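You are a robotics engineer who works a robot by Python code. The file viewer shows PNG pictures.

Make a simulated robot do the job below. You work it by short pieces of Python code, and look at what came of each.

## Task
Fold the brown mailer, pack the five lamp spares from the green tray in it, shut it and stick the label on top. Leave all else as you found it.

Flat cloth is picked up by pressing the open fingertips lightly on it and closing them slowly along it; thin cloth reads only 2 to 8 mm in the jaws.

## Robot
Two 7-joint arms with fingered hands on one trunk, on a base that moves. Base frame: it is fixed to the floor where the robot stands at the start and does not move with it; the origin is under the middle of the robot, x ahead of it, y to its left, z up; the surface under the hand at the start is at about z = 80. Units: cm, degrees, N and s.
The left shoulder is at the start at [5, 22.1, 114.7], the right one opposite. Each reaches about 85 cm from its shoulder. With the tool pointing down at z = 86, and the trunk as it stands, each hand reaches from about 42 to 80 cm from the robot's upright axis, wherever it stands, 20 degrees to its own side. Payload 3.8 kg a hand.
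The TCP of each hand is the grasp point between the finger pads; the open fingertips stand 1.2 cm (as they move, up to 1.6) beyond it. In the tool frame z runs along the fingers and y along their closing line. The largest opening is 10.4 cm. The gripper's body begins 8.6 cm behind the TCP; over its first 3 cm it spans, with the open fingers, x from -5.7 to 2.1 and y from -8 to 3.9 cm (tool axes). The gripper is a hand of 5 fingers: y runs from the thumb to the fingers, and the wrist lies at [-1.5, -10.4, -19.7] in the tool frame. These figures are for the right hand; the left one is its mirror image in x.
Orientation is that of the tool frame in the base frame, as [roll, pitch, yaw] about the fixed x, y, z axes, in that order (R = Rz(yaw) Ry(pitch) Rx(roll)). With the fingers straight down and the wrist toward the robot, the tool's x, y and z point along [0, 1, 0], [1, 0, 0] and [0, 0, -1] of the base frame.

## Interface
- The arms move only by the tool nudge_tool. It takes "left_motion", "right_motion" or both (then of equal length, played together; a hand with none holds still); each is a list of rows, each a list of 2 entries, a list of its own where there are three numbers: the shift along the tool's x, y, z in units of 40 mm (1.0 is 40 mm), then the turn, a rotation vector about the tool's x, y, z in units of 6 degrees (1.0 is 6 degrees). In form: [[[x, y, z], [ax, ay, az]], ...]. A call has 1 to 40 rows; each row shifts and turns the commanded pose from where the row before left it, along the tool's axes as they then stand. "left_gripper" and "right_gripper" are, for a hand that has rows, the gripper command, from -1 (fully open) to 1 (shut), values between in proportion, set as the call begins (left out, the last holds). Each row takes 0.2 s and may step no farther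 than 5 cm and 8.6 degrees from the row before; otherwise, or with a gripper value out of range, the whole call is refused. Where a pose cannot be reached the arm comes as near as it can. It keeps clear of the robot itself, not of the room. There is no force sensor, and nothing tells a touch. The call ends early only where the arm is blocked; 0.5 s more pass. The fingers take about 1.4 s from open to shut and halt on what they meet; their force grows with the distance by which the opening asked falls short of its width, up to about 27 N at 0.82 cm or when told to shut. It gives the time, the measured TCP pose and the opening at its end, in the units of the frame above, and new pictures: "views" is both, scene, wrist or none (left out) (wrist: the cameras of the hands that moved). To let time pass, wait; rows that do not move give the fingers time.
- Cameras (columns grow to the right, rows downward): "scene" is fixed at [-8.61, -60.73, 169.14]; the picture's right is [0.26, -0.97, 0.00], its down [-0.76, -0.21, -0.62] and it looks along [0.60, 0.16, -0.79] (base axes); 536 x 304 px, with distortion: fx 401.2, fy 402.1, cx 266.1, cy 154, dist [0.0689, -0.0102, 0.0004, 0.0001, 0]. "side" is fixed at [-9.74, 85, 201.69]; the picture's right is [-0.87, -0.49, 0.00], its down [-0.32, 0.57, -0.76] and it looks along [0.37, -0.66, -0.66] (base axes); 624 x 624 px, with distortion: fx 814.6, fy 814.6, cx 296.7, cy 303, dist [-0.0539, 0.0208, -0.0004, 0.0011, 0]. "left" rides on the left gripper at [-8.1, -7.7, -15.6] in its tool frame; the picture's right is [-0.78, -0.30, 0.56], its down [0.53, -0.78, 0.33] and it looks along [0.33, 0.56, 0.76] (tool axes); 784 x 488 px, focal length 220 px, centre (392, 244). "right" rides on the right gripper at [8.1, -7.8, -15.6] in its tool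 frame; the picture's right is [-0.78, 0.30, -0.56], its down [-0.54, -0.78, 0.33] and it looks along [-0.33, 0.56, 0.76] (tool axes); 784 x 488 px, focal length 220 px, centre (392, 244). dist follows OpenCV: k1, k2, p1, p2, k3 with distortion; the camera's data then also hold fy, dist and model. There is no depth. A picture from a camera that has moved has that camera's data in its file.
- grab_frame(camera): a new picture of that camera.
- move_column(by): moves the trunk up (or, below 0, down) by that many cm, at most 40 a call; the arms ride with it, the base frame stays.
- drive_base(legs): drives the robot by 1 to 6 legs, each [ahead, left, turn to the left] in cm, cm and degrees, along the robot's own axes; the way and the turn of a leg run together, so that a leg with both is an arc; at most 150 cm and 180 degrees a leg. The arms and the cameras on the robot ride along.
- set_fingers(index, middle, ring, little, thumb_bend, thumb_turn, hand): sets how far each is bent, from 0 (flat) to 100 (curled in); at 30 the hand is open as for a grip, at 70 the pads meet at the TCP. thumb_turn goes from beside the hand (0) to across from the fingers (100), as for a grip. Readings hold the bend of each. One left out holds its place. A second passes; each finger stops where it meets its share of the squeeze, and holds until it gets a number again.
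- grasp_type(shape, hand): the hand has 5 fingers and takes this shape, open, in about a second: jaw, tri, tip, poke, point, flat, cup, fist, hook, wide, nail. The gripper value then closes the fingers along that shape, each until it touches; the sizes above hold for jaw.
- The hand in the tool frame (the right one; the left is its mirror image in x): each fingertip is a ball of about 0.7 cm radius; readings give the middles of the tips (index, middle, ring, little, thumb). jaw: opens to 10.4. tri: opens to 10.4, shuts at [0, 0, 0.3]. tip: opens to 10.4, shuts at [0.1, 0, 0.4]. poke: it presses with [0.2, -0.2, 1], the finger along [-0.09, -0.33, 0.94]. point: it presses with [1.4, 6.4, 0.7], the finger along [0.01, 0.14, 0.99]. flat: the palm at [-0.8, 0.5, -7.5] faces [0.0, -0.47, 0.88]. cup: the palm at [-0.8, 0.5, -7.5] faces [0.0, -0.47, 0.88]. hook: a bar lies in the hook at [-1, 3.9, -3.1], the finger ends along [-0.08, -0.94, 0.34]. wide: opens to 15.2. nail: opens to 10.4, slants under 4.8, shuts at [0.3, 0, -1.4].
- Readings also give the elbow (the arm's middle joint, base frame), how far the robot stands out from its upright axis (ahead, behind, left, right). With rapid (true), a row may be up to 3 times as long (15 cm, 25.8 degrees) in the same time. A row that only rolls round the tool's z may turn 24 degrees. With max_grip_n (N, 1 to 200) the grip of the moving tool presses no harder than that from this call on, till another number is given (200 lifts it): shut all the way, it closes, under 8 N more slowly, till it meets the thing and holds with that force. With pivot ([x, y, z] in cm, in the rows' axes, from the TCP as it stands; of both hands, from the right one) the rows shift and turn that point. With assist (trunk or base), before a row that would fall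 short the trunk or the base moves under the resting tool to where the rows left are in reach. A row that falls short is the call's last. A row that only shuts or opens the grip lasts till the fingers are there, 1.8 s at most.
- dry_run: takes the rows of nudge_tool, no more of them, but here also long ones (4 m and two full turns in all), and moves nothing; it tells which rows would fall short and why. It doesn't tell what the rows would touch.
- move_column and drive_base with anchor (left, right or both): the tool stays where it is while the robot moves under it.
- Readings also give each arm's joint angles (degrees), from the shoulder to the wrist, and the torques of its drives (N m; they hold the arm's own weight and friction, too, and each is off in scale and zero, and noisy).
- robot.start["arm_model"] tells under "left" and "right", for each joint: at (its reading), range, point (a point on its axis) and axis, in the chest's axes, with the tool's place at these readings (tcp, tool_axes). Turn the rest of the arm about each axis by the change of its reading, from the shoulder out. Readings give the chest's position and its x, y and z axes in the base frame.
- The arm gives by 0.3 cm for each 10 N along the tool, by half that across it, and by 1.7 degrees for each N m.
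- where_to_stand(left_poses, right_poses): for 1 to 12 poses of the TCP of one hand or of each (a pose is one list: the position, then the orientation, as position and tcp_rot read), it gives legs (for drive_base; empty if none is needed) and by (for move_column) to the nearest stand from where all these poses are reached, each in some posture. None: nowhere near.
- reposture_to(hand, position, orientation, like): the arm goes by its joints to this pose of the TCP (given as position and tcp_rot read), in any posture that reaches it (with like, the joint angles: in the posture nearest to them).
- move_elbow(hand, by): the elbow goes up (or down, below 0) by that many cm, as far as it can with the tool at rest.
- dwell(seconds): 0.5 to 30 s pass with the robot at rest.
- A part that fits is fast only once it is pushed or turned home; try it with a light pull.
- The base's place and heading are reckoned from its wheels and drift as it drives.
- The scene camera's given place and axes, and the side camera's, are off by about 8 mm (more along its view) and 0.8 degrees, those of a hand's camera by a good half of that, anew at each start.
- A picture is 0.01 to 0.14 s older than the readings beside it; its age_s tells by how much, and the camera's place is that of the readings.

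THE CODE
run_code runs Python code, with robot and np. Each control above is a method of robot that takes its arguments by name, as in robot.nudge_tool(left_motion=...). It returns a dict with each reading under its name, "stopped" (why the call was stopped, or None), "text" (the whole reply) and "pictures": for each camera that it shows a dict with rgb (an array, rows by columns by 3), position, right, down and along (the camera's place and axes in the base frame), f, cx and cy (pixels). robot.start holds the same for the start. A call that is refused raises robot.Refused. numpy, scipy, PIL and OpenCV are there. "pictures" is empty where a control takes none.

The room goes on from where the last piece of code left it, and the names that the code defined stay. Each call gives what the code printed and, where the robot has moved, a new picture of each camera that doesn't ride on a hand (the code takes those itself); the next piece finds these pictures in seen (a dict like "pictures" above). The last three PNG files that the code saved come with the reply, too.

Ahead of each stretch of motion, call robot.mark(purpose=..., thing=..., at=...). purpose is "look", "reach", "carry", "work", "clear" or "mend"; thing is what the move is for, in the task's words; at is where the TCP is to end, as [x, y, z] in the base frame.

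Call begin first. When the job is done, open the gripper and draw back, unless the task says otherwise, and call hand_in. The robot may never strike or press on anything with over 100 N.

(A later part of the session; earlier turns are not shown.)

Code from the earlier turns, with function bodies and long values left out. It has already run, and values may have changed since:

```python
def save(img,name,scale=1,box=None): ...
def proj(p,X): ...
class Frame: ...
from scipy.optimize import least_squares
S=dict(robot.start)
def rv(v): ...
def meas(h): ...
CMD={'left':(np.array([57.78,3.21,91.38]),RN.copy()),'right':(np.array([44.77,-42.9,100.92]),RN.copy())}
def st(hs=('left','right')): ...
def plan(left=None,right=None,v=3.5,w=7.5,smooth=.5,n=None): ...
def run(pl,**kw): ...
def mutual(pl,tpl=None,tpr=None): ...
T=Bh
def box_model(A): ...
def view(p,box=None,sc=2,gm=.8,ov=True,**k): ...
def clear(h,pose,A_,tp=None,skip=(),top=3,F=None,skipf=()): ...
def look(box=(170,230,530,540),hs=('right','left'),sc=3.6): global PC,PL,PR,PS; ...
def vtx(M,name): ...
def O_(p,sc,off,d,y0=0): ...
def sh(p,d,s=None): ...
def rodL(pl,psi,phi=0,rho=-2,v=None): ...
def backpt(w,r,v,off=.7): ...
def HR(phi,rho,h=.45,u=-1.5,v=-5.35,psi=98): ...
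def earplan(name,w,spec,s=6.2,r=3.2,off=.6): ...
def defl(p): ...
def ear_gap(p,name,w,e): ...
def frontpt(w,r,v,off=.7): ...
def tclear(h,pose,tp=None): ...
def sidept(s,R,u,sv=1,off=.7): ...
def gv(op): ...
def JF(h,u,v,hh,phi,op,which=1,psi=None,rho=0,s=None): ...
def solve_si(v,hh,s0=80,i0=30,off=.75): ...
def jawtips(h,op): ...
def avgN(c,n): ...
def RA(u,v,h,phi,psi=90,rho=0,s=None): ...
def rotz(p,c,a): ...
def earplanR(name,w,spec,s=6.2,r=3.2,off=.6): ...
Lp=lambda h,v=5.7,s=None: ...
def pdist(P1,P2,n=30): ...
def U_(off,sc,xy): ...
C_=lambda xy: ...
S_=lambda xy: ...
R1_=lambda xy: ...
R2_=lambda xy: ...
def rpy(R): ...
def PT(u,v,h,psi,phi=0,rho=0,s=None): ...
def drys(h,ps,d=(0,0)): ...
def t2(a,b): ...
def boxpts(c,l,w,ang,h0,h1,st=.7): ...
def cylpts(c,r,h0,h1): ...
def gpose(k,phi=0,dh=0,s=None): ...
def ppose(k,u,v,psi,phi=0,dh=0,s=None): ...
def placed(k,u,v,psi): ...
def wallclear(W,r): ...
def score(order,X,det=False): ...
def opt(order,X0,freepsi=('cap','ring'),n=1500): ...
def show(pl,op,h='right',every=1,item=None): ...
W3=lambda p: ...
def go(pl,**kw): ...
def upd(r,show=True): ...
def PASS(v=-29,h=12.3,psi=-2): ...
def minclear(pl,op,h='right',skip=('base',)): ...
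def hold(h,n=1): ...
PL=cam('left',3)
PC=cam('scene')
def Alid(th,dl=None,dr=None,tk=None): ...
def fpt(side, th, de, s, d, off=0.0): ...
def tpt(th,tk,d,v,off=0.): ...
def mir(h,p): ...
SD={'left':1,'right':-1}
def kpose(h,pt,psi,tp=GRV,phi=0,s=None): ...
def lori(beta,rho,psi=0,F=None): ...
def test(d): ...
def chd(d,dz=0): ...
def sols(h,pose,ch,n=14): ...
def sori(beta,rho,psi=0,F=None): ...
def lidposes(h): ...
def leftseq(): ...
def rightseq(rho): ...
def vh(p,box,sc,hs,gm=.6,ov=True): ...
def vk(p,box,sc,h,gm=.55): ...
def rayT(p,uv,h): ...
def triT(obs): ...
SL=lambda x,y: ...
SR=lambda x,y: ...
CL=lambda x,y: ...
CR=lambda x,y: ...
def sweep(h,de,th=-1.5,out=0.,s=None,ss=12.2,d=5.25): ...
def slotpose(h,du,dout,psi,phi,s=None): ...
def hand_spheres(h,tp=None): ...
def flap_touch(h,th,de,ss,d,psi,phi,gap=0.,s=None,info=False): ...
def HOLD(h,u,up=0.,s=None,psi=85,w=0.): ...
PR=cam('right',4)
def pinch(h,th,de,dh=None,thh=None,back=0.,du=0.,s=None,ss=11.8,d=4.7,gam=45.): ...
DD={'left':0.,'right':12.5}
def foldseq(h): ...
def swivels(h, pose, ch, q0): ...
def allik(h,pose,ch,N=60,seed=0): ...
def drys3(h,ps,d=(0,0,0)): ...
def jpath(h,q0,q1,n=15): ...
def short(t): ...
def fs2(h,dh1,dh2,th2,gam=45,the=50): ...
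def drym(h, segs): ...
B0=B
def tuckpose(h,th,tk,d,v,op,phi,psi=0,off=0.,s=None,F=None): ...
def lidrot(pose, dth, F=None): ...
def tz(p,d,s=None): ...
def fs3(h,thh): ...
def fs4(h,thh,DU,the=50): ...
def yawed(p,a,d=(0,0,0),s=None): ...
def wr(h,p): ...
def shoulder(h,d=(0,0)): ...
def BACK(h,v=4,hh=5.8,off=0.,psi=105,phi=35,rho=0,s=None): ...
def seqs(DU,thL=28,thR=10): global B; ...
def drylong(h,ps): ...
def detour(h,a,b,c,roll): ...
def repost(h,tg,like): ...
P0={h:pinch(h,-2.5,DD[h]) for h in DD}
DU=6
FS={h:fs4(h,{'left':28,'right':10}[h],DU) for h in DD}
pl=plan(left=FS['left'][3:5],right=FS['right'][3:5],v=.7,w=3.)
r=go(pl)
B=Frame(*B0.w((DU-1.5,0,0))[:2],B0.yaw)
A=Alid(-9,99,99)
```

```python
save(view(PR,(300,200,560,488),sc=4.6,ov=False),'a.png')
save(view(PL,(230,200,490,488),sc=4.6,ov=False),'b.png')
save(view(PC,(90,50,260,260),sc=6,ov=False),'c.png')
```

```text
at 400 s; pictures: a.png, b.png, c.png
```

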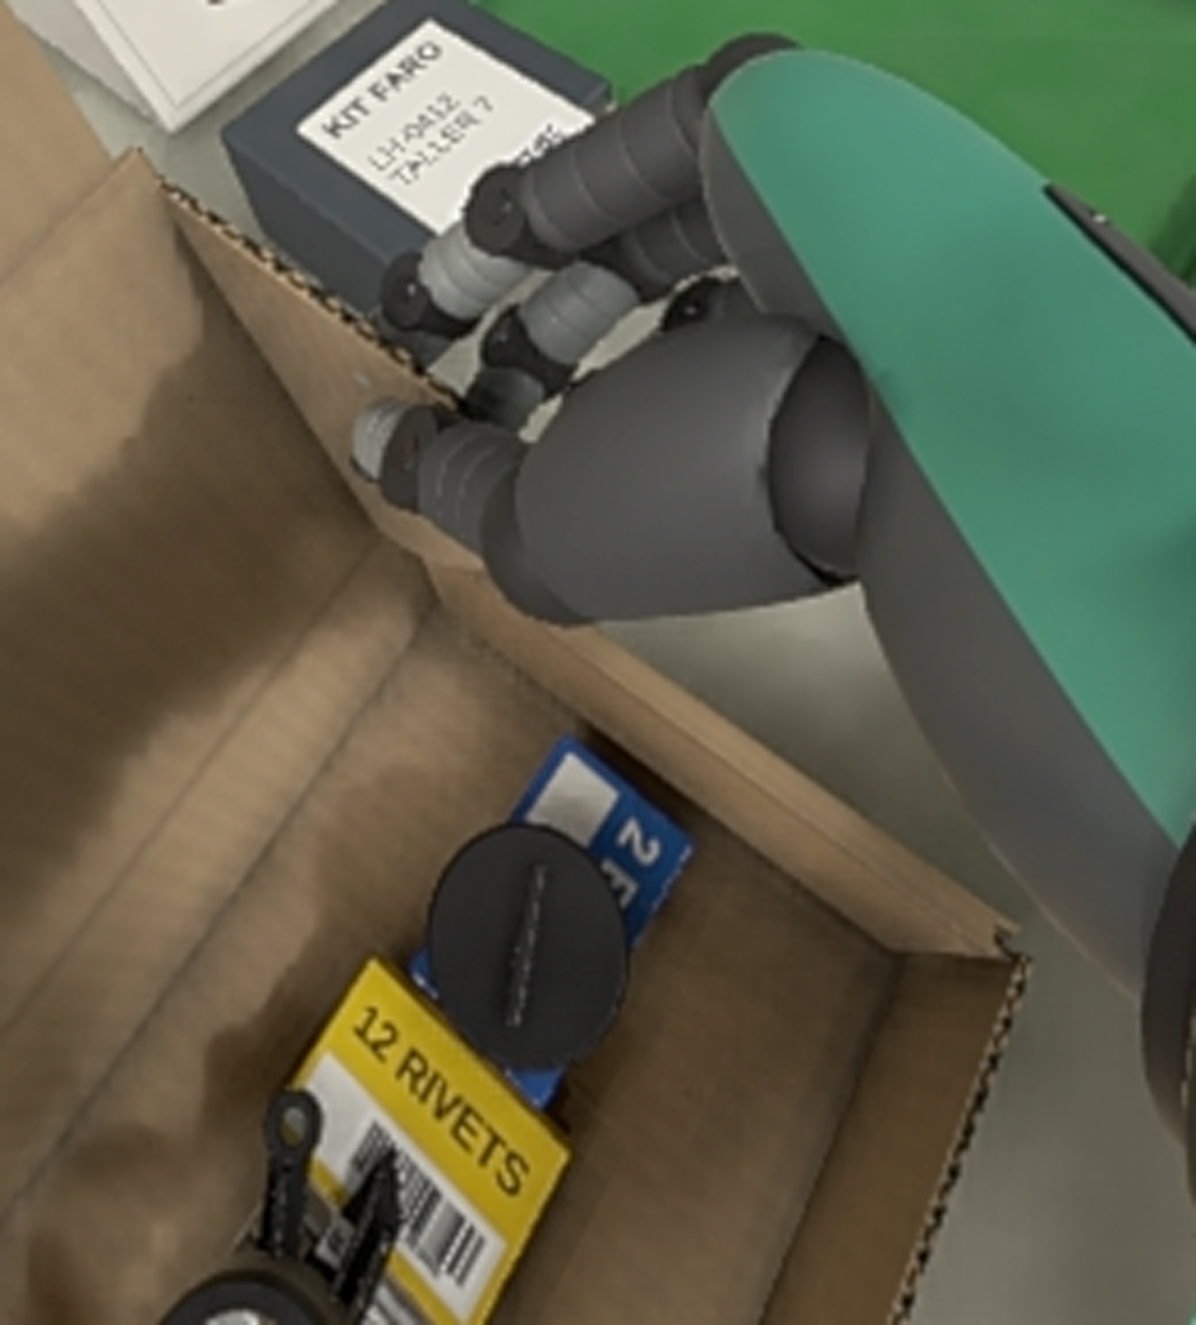

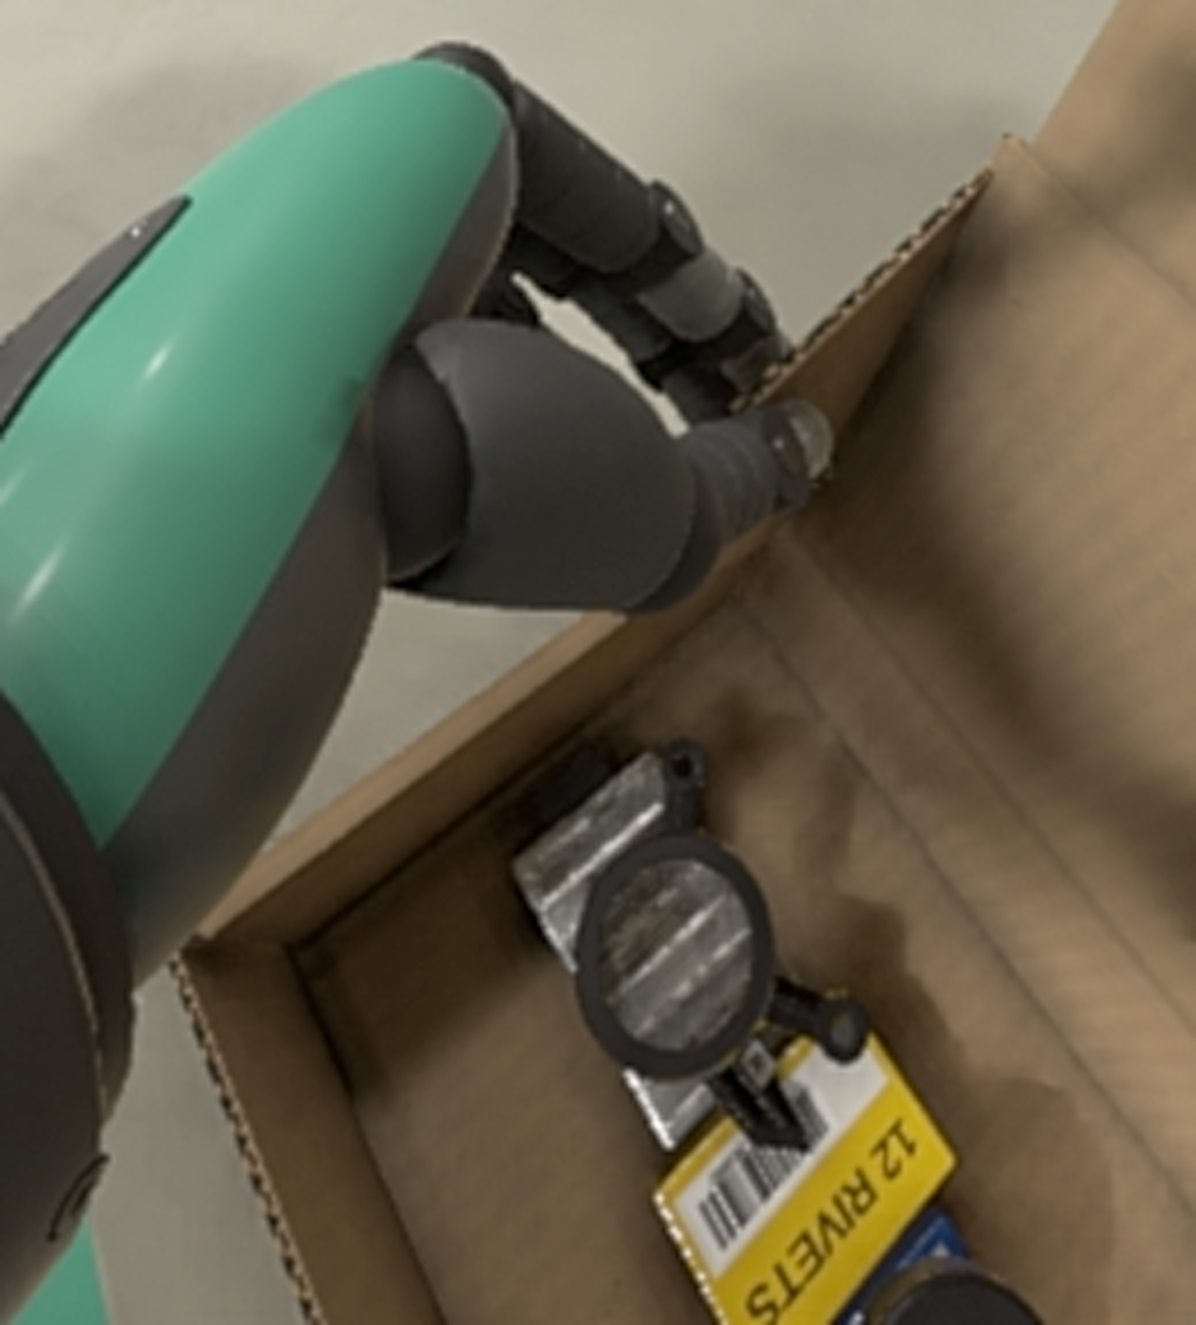

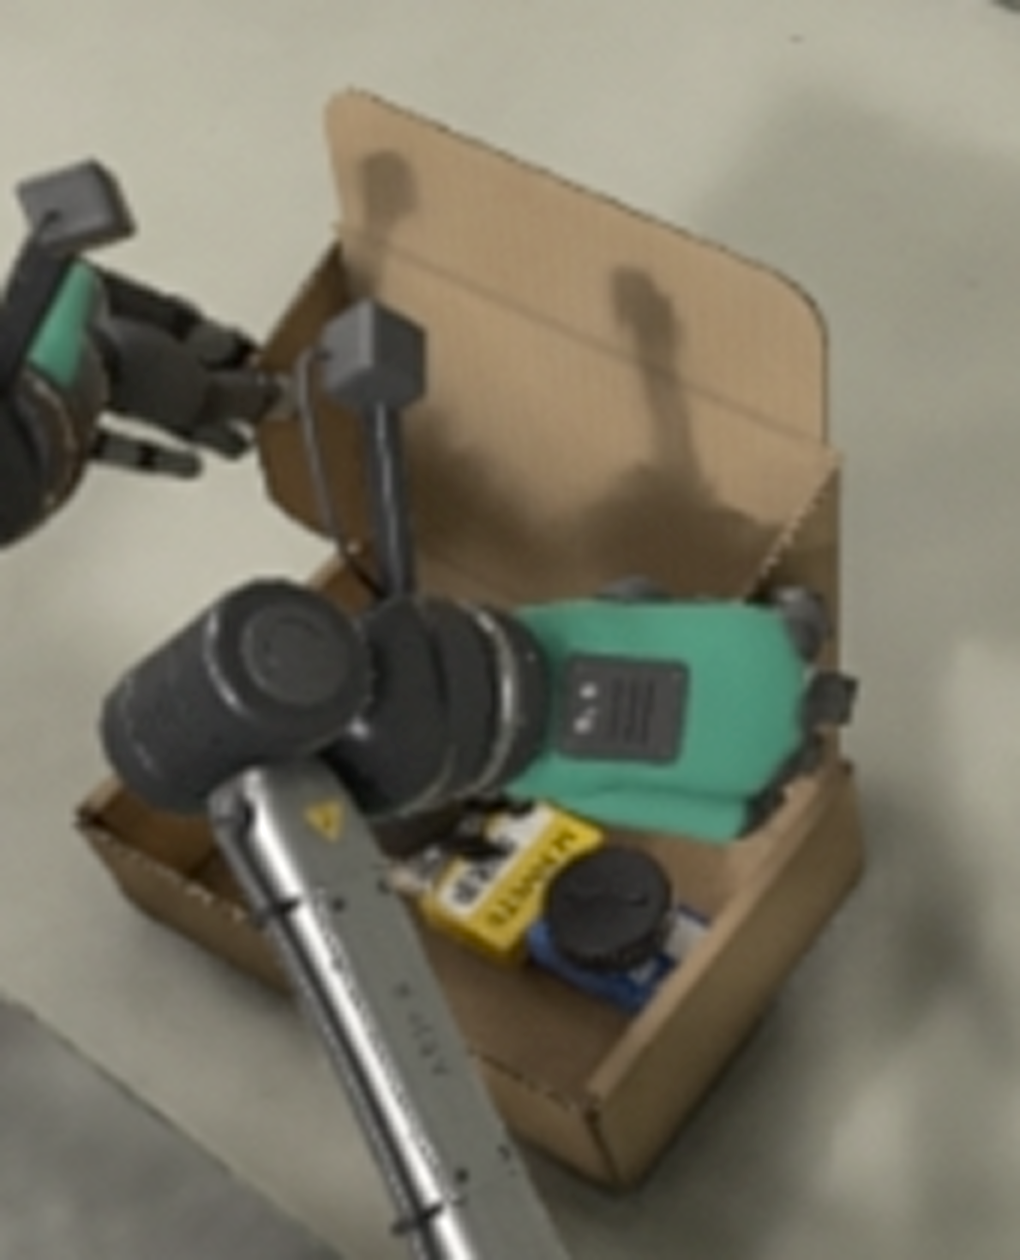

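```python
def fit2(obsl,edges,free,tilt=True):
    # obsl: points ; edges: (pic,(panel,i,j),pixel) pixel lies on that edge
    def mk(x):
        F=Frame(B.o[0]+x[0],B.o[1]+x[1],B.yaw+x[2]);A2=dict(A);A2.update(zip(free,x[5:]));Rt=rv([0,x[3],0]);c=np.array([8.5,0,0])
        return F,A2,(lambda p:F.w(c+Rt@(np.array(p)-c)+[0,0,x[4]]))
    def rs(x):
        F,A2,w=mk(x);M=box_model(A2);o=[proj(p,w(vtx(M,n)))-np.array(u) for p,n,u in obsl]
        for p,(n,i,j),u in edges:
            a=proj(p,w(M[n][i]));b=proj(p,w(M[n][j]));e=(b-a)/np.linalg.norm(b-a);d=np.array(u)-a;o.append([e[0]*d[1]-e[1]*d[0],0])
        return np.r_[np.concatenate(o),x[:3]*.01,x[3]*(.01 if tilt else 100),x[4]*(1 if tilt else 100),(x[5:]-x0[5:])*.003]
    x0=np.r_[0,0,0,0,0,[A.get(k,0.) for k in free]]
    s=least_squares(rs,x0,loss='soft_l1');F,A2,w=mk(s.x);A2={k:round(float(v),1) for k,v in A2.items()}
    print('in B0',B0.l(F.o).round(2),'yaw',round(F.yaw-B0.yaw,2),'tilt',s.x[3:5].round(2),{k:A2[k] for k in free},'theta',round(A2['back']+A2['lid']-90,1),'resid',np.hypot(*s.fun[:2*(len(obsl)+len(edges))].reshape(-1,2).T).round(1))
    return F,A2,w
ob=O_(PR,4.6,(300,200),[(('lid',3),(137,152)),(('front',3),(1020,962)),(('sR',3),(1018,932))])+O_(PL,4.6,(230,200),[(('lid',2),(1008,137)),(('front',2),(177,960))])
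ob+=O_(PC,6,(90,50),[(('lid',2),(338,228)),(('lid',3),(838,452)),(('front',2),(80,820)),(('front',3),(592,1112)),(('sR',0),(622,1190)),(('sR',1),(862,868)),(('sR',2),(848,768)),(('dL',4),(270,495)),(('dL',5),(250,355))])
ed=O_(PR,4.6,(300,200),[(('dR',5,6),(440,388)),(('dR',5,6),(300,280)),(('front',2,3),(903,1310))])+O_(PL,4.6,(230,200),[(('dL',5,6),(745,402)),(('dL',5,6),(870,283)),(('front',2,3),(305,1310))])+O_(PC,6,(90,50),[(('dR',5,6),(748,590))])
F_,A_,w_=fit2(ob,ed,['lid','dL','dR'])
F2,A2_,w2=fit2(ob,ed,['lid','dL','dR'],False)
M=box_model(A_)
for h,k in(('left','dL'),('right','dR')):
    Rm,tm=M['_'+k];o=w_(tm);Rw=np.array([w_(tm+Rm[:,i])-o for i in range(3)]).T
    tp=np.array(S[h+'_fingertips'])@meas(h)[1].T+meas(h)[0];l=(tp-o)@Rw
    print(h,'tips s,d,n',np.c_[l[:,0]-15.92,abs(l[:,1])-11.8,l[:,2]].round(1).tolist())
```

```text
in B0 [5.36 0.44 0.  ] yaw 0.72 tilt [-0.43 -0.09] {'lid': -3.6, 'dL': 96.6, 'dR': 91.0} theta -9.1 resid [1.5 3.4 1.2 1.7 3.4 0.8 1.  1.6 2.  1.6 1.  0.9 0.8 3.1 0.1 0.6 2.2 0.  0.2 0.3 0.5]
in B0 [5.34 0.44 0.  ] yaw 0.68 tilt [-0. -0.] {'lid': -2.9, 'dL': 96.9, 'dR': 91.2} theta -8.4 resid [2.  3.6 0.9 2.2 3.9 1.1 0.8 1.4 1.9 1.4 0.9 0.6 0.7 3.1 0.1 0.4 2.  0.  0.3 0.4 0.3]
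left tips s,d,n [[12.0, 4.7, -0.3], [11.0, 5.6, -0.4], [10.0, 7.1, -0.8], [9.5, 8.5, -1.9], [11.9, 5.5, 0.8]]
right tips s,d,n [[12.4, 4.4, -0.5], [10.7, 6.0, -0.7], [9.7, 7.4, -0.8], [9.0, 8.9, -1.9], [11.9, 5.4, 0.7]]
at 400 s; pictures: none, as the robot has not moved
```

```python
B,A=F2,A2_;TH0=A['back']+A['lid']-90
C0={h:CMD[h] for h in DD}
def drawp(h,th,frac,dv=0.,s=None):
    p,R=C0[h];tp=np.array(mir(h,(.2,0,.4)));q,_=lidrot((p+R@tp,R),th-TH0);_,R2=lidrot((p,R),(th-TH0)*frac)
    return (q-R2@tp+B.R@[0,dv,0],R2) if s is None else (q-R2@tp+B.R@[0,dv,0],R2,s)
for h in DD:
    for fr in(.3,.5,.65,.8):
        ps=[drawp(h,th,fr,.2-SD[h]*.1) for th in(5,20,35,50)];e=ps[-1]
        wd=[yawed(tz(e,(0,0,-3.5)),-SD[h]*10),yawed(tz(e,(0,0,-3.5)),-SD[h]*30,(1.5,SD[h]*6.5,0))]
        em=(e[0]+B.R@[0,SD[h]*.45,0],e[1])
        print(h,fr,drylong(h,ps),drylong(h,ps+wd),T.l(wr(h,e)).round(0),clear(h,em,Alid(50,93,93,0),'shut',top=3,skip=('dL','dR')),[(tk,clear(h,em,Alid(50,93,93,tk),'shut',top=1,skip=[k for k in box_model(A) if k!='tuck'])[0][0]) for tk in(50,70,90)])
```

```text
left 0.3 OK X6 j4 5.0/15.0 [-28.  -5.  19.] [(0.3, 'sL', 'little'), (0.6, 'sL', 'ring'), (0.6, 'iL', 'ring')] [(50, 0.1), (70, -1.1), (90, -0.9)]
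left 0.5 OK OK [-30.  -5.  15.] [(0.1, 'sL', 'little'), (0.4, 'sL', 'ring'), (0.4, 'iL', 'ring')] [(50, 1.9), (70, 0.2), (90, -0.7)]
left 0.65 OK OK [-30.  -5.  11.] [(0.1, 'sL', 'little'), (0.3, 'sL', 'ring'), (0.3, 'iL', 'ring')] [(50, 3.2), (70, 1.2), (90, 0.1)]
left 0.8 OK X6 j7 3.9/12.0 [-30.  -5.   8.] [(0.1, 'sL', 'little'), (0.2, 'sL', 'ring'), (0.2, 'iL', 'ring')] [(50, 4.3), (70, 2.3), (90, 0.9)]
right 0.3 OK OK [-27. -19.  19.] [(0.4, 'sR', 'ring'), (0.7, 'iR', 'ring'), (0.7, 'sR', 'little')] [(50, 0.5), (70, -0.8), (90, -0.9)]
right 0.5 OK OK [-28. -19.  15.] [(0.2, 'sR', 'ring'), (0.5, 'iR', 'ring'), (0.6, 'sR', 'little')] [(50, 2.2), (70, 0.6), (90, -0.3)]
right 0.65 OK OK [-28. -19.  11.] [(0.1, 'sR', 'ring'), (0.4, 'iR', 'ring'), (0.5, 'eFR', 'ring')] [(50, 3.5), (70, 1.6), (90, 0.5)]
right 0.8 OK X6 j7 2.6/8.0 [-28. -19.   8.] [(0.1, 'sR', 'ring'), (0.4, 'iR', 'ring'), (0.6, 'eFR', 'ring')] [(50, 4.7), (70, 2.6), (90, 1.2)]
at 400 s; pictures: scene, side
```

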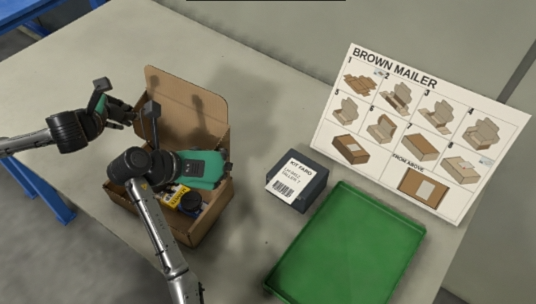

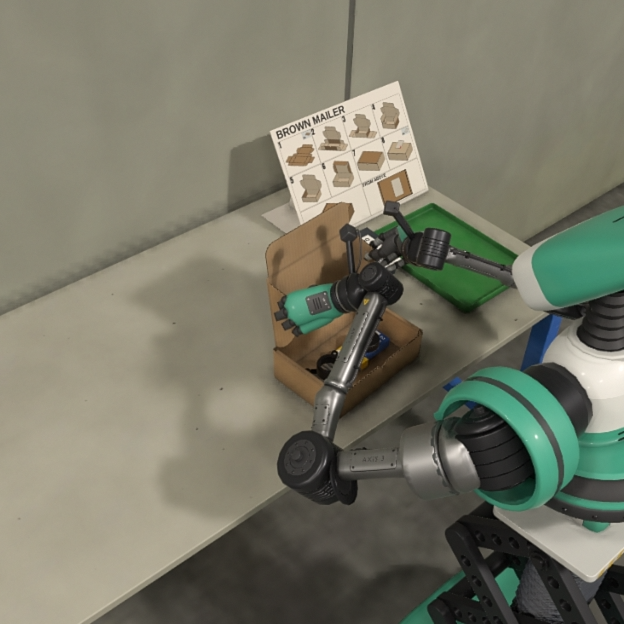

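```python
FR={'left':.66,'right':.62}
W={h:[drawp(h,th,FR[h],(.2-SD[h]*.1)*min(1,(th-TH0)/15)) for th in(0,8,16,25)] for h in DD}
robot.mark(purpose='work',thing='the mailer lid, by its dust flaps',at=[round(float(x),1) for x in W['right'][-1][0]])
pl=plan(left=W['left'],right=W['right'],v=.85,w=3.)
print(len(pl['left']),mutual(pl,'shut','shut'))
r=go(pl,max_grip_n=15);print(r['stopped'])
A=Alid(25,94,94)
st();look(box=(200,170,500,460),sc=4.2);save(view(PC,(90,50,260,260),sc=6),'c.png')
```

```text
11 (4.1, 3, 'wrist', 'wrist')
None
left tcp [-0.74 10.98 16.35] err [-0.16  0.24  0.38] rot err [-0.09 -0.44  0.99] gap 0.0 bend [66.0, 71.0, 72.0, 72.0, 70.0, 100.0]
   tips [[0.37, 11.66, 16.71], [-0.62, 11.62, 15.23], [-1.86, 11.62, 13.96], [-3.25, 12.69, 13.15], [-0.73, 10.34, 16.2]]
   q [40.8, 38.7, -60.9, 130.1, -27.9, -104.7, 144.7] elbow [19.55, 20.69, 95.31]
right tcp [ -1.01 -11.58  16.34] err [-0.2  -0.22  0.5 ] rot err [ 0.15 -0.9  -0.71] gap 0.07 bend [68.0, 71.0, 72.0, 72.0, 69.0, 100.0]
   tips [[-0.12, -12.08, 16.69], [-1.03, -12.12, 15.42], [-2.27, -12.06, 14.07], [-3.63, -13.18, 13.06], [-1.1, -10.75, 16.2]]
   q [44.1, 33.0, -62.7, 125.6, -24.8, -96.6, 141.7] elbow [-5.39, -49.37, 95.03]
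at 403 s; pictures: scene, side, hc.png, side.png, c.png
```

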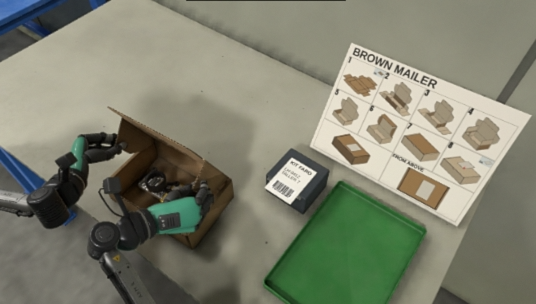

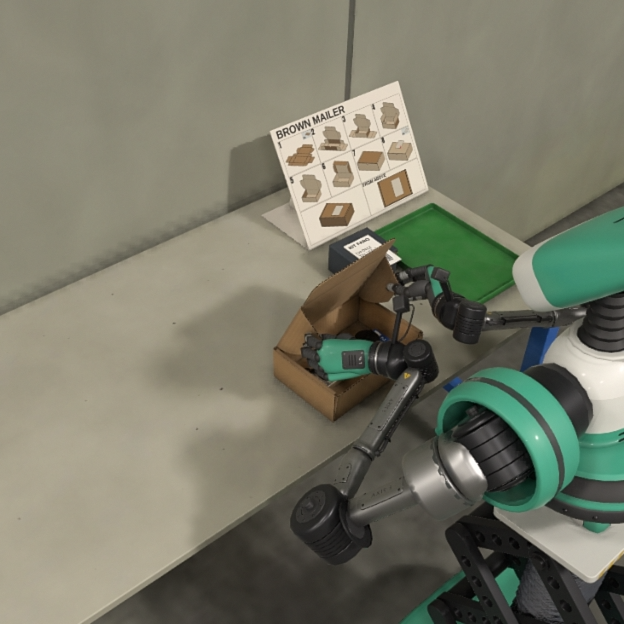

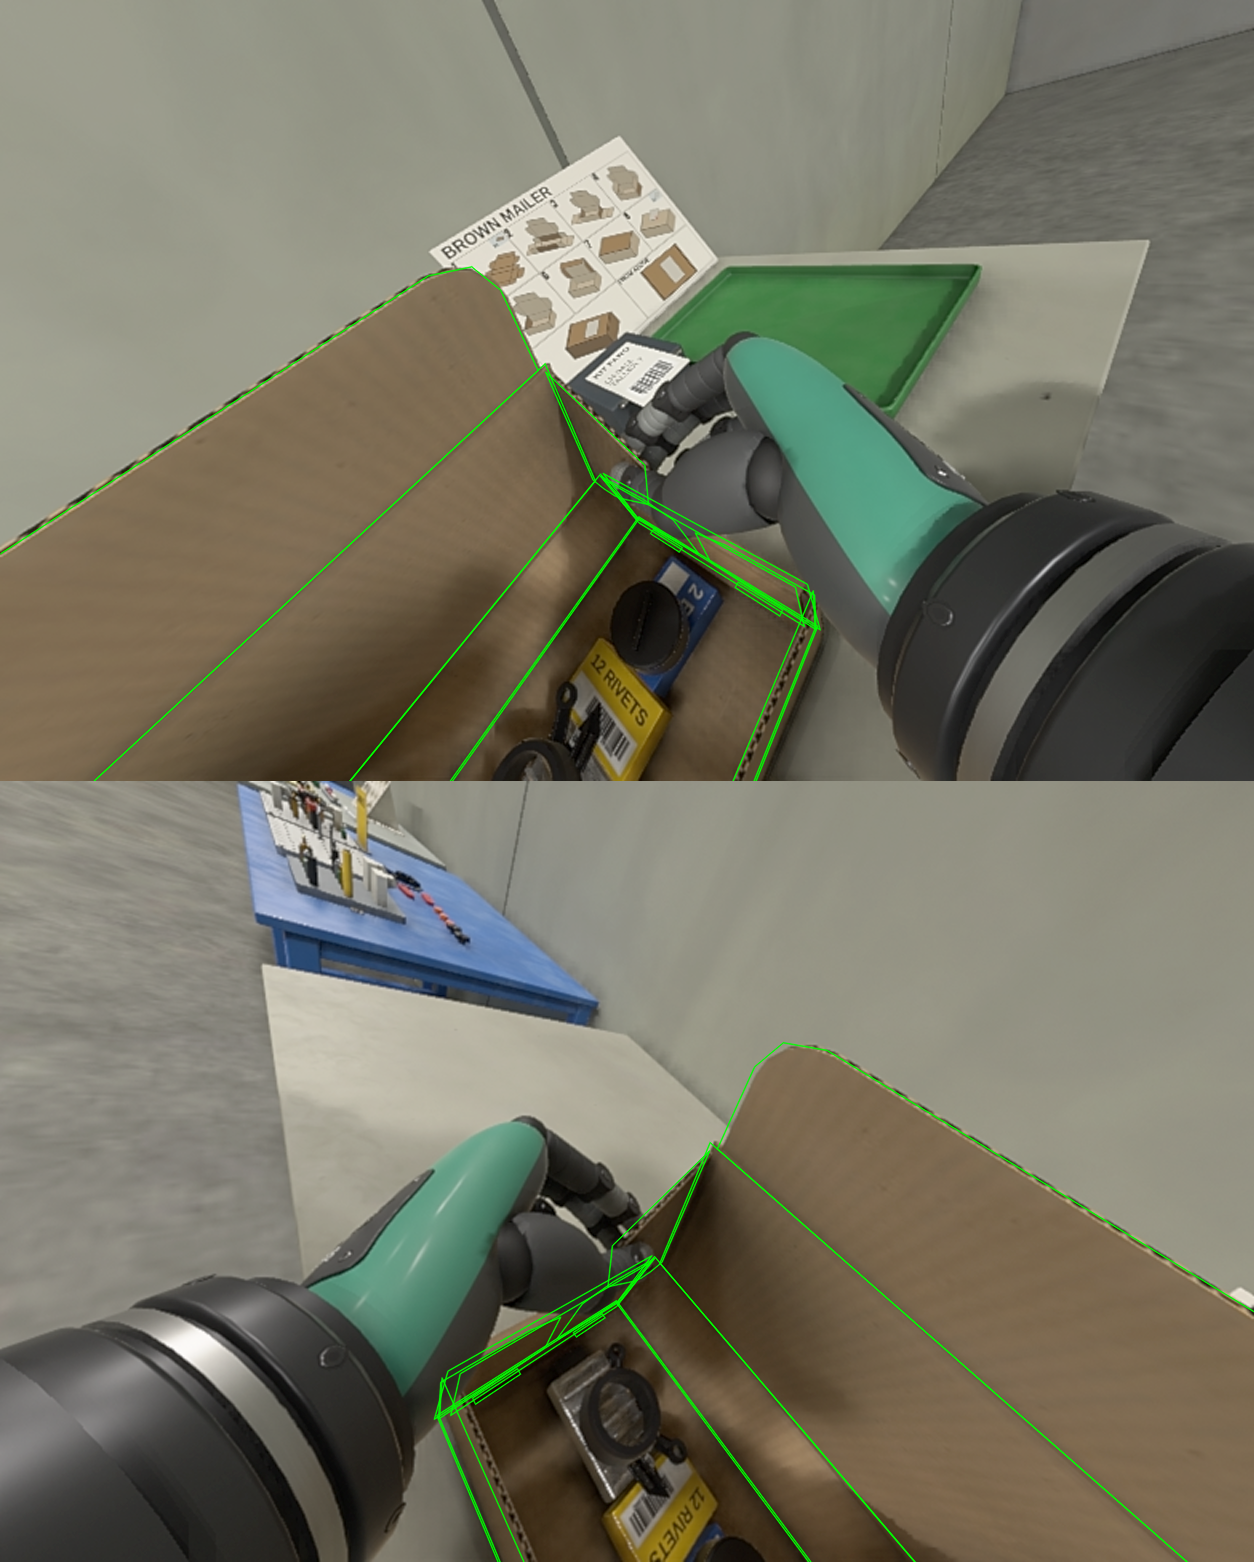

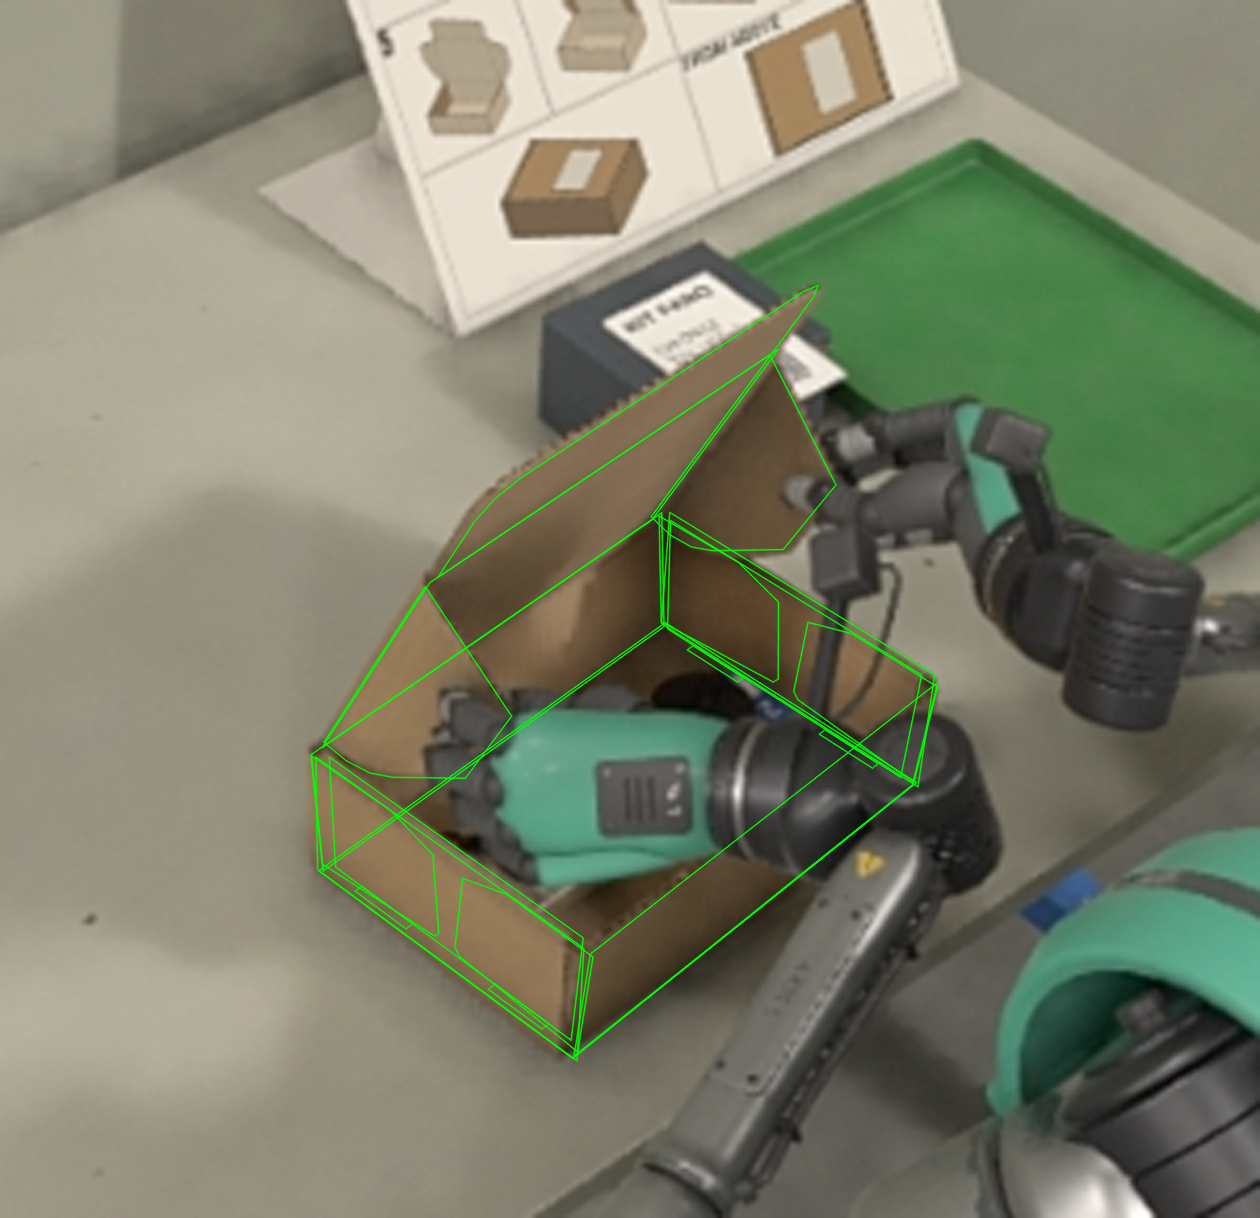

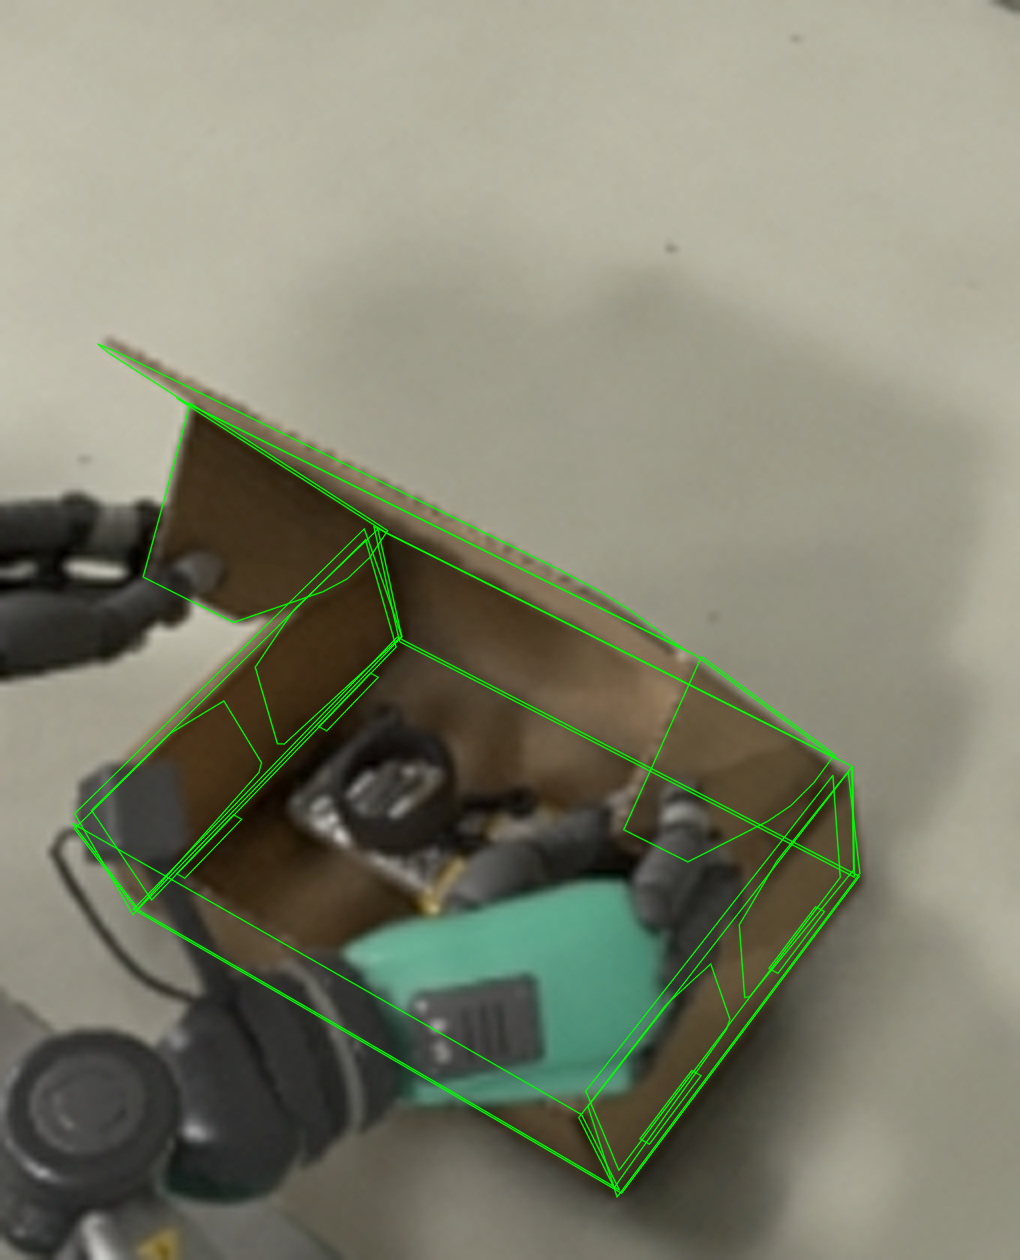

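```python
W={h:[drawp(h,th,FR[h],(.2-SD[h]*.1)+(.1 if h=='right' else 0)) for th in(33,42,50.5)] for h in DD}
robot.mark(purpose='work',thing='the mailer lid, by its dust flaps',at=[round(float(x),1) for x in W['right'][-1][0]])
pl=plan(left=W['left'],right=W['right'],v=.85,w=3.)
print(len(pl['left']),mutual(pl,'shut','shut'))
r=go(pl);print(r['stopped'])
A=Alid(49,94,94)
st();look(box=(230,200,500,460),sc=4.6);save(view(PC,(70,70,260,280),sc=6),'c.png')
```

```text
9 (4.0, 1, 'wrist', 'wrist')
None
left tcp [-3.4  11.1  11.68] err [-0.07  0.35  0.65] rot err [-0.39 -0.77  0.57] gap 0.0 bend [66.0, 70.0, 72.0, 71.0, 70.0, 100.0]
   tips [[-2.61, 11.7, 12.4], [-3.03, 11.68, 10.81], [-3.63, 11.78, 9.1], [-4.9, 12.77, 8.38], [-3.33, 10.35, 11.4]]
   q [24.0, 37.8, -63.2, 122.1, -59.4, -93.6, 159.9] elbow [13.53, 22.18, 91.49]
right tcp [ -3.55 -11.52  11.75] err [-0.07 -0.26  0.93] rot err [ 0.11 -1.25 -0.43] gap 0.1 bend [68.0, 71.0, 72.0, 72.0, 69.0, 100.0]
   tips [[-2.79, -12.01, 12.34], [-3.37, -12.21, 10.67], [-4.12, -12.02, 9.22], [-5.12, -13.1, 8.31], [-3.61, -10.72, 11.54]]
   q [36.6, 36.2, -73.4, 119.4, -50.6, -90.4, 161.5] elbow [-9.05, -49.39, 92.82]
at 405 s; pictures: scene, side, hc.png, side.png, c.png
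```

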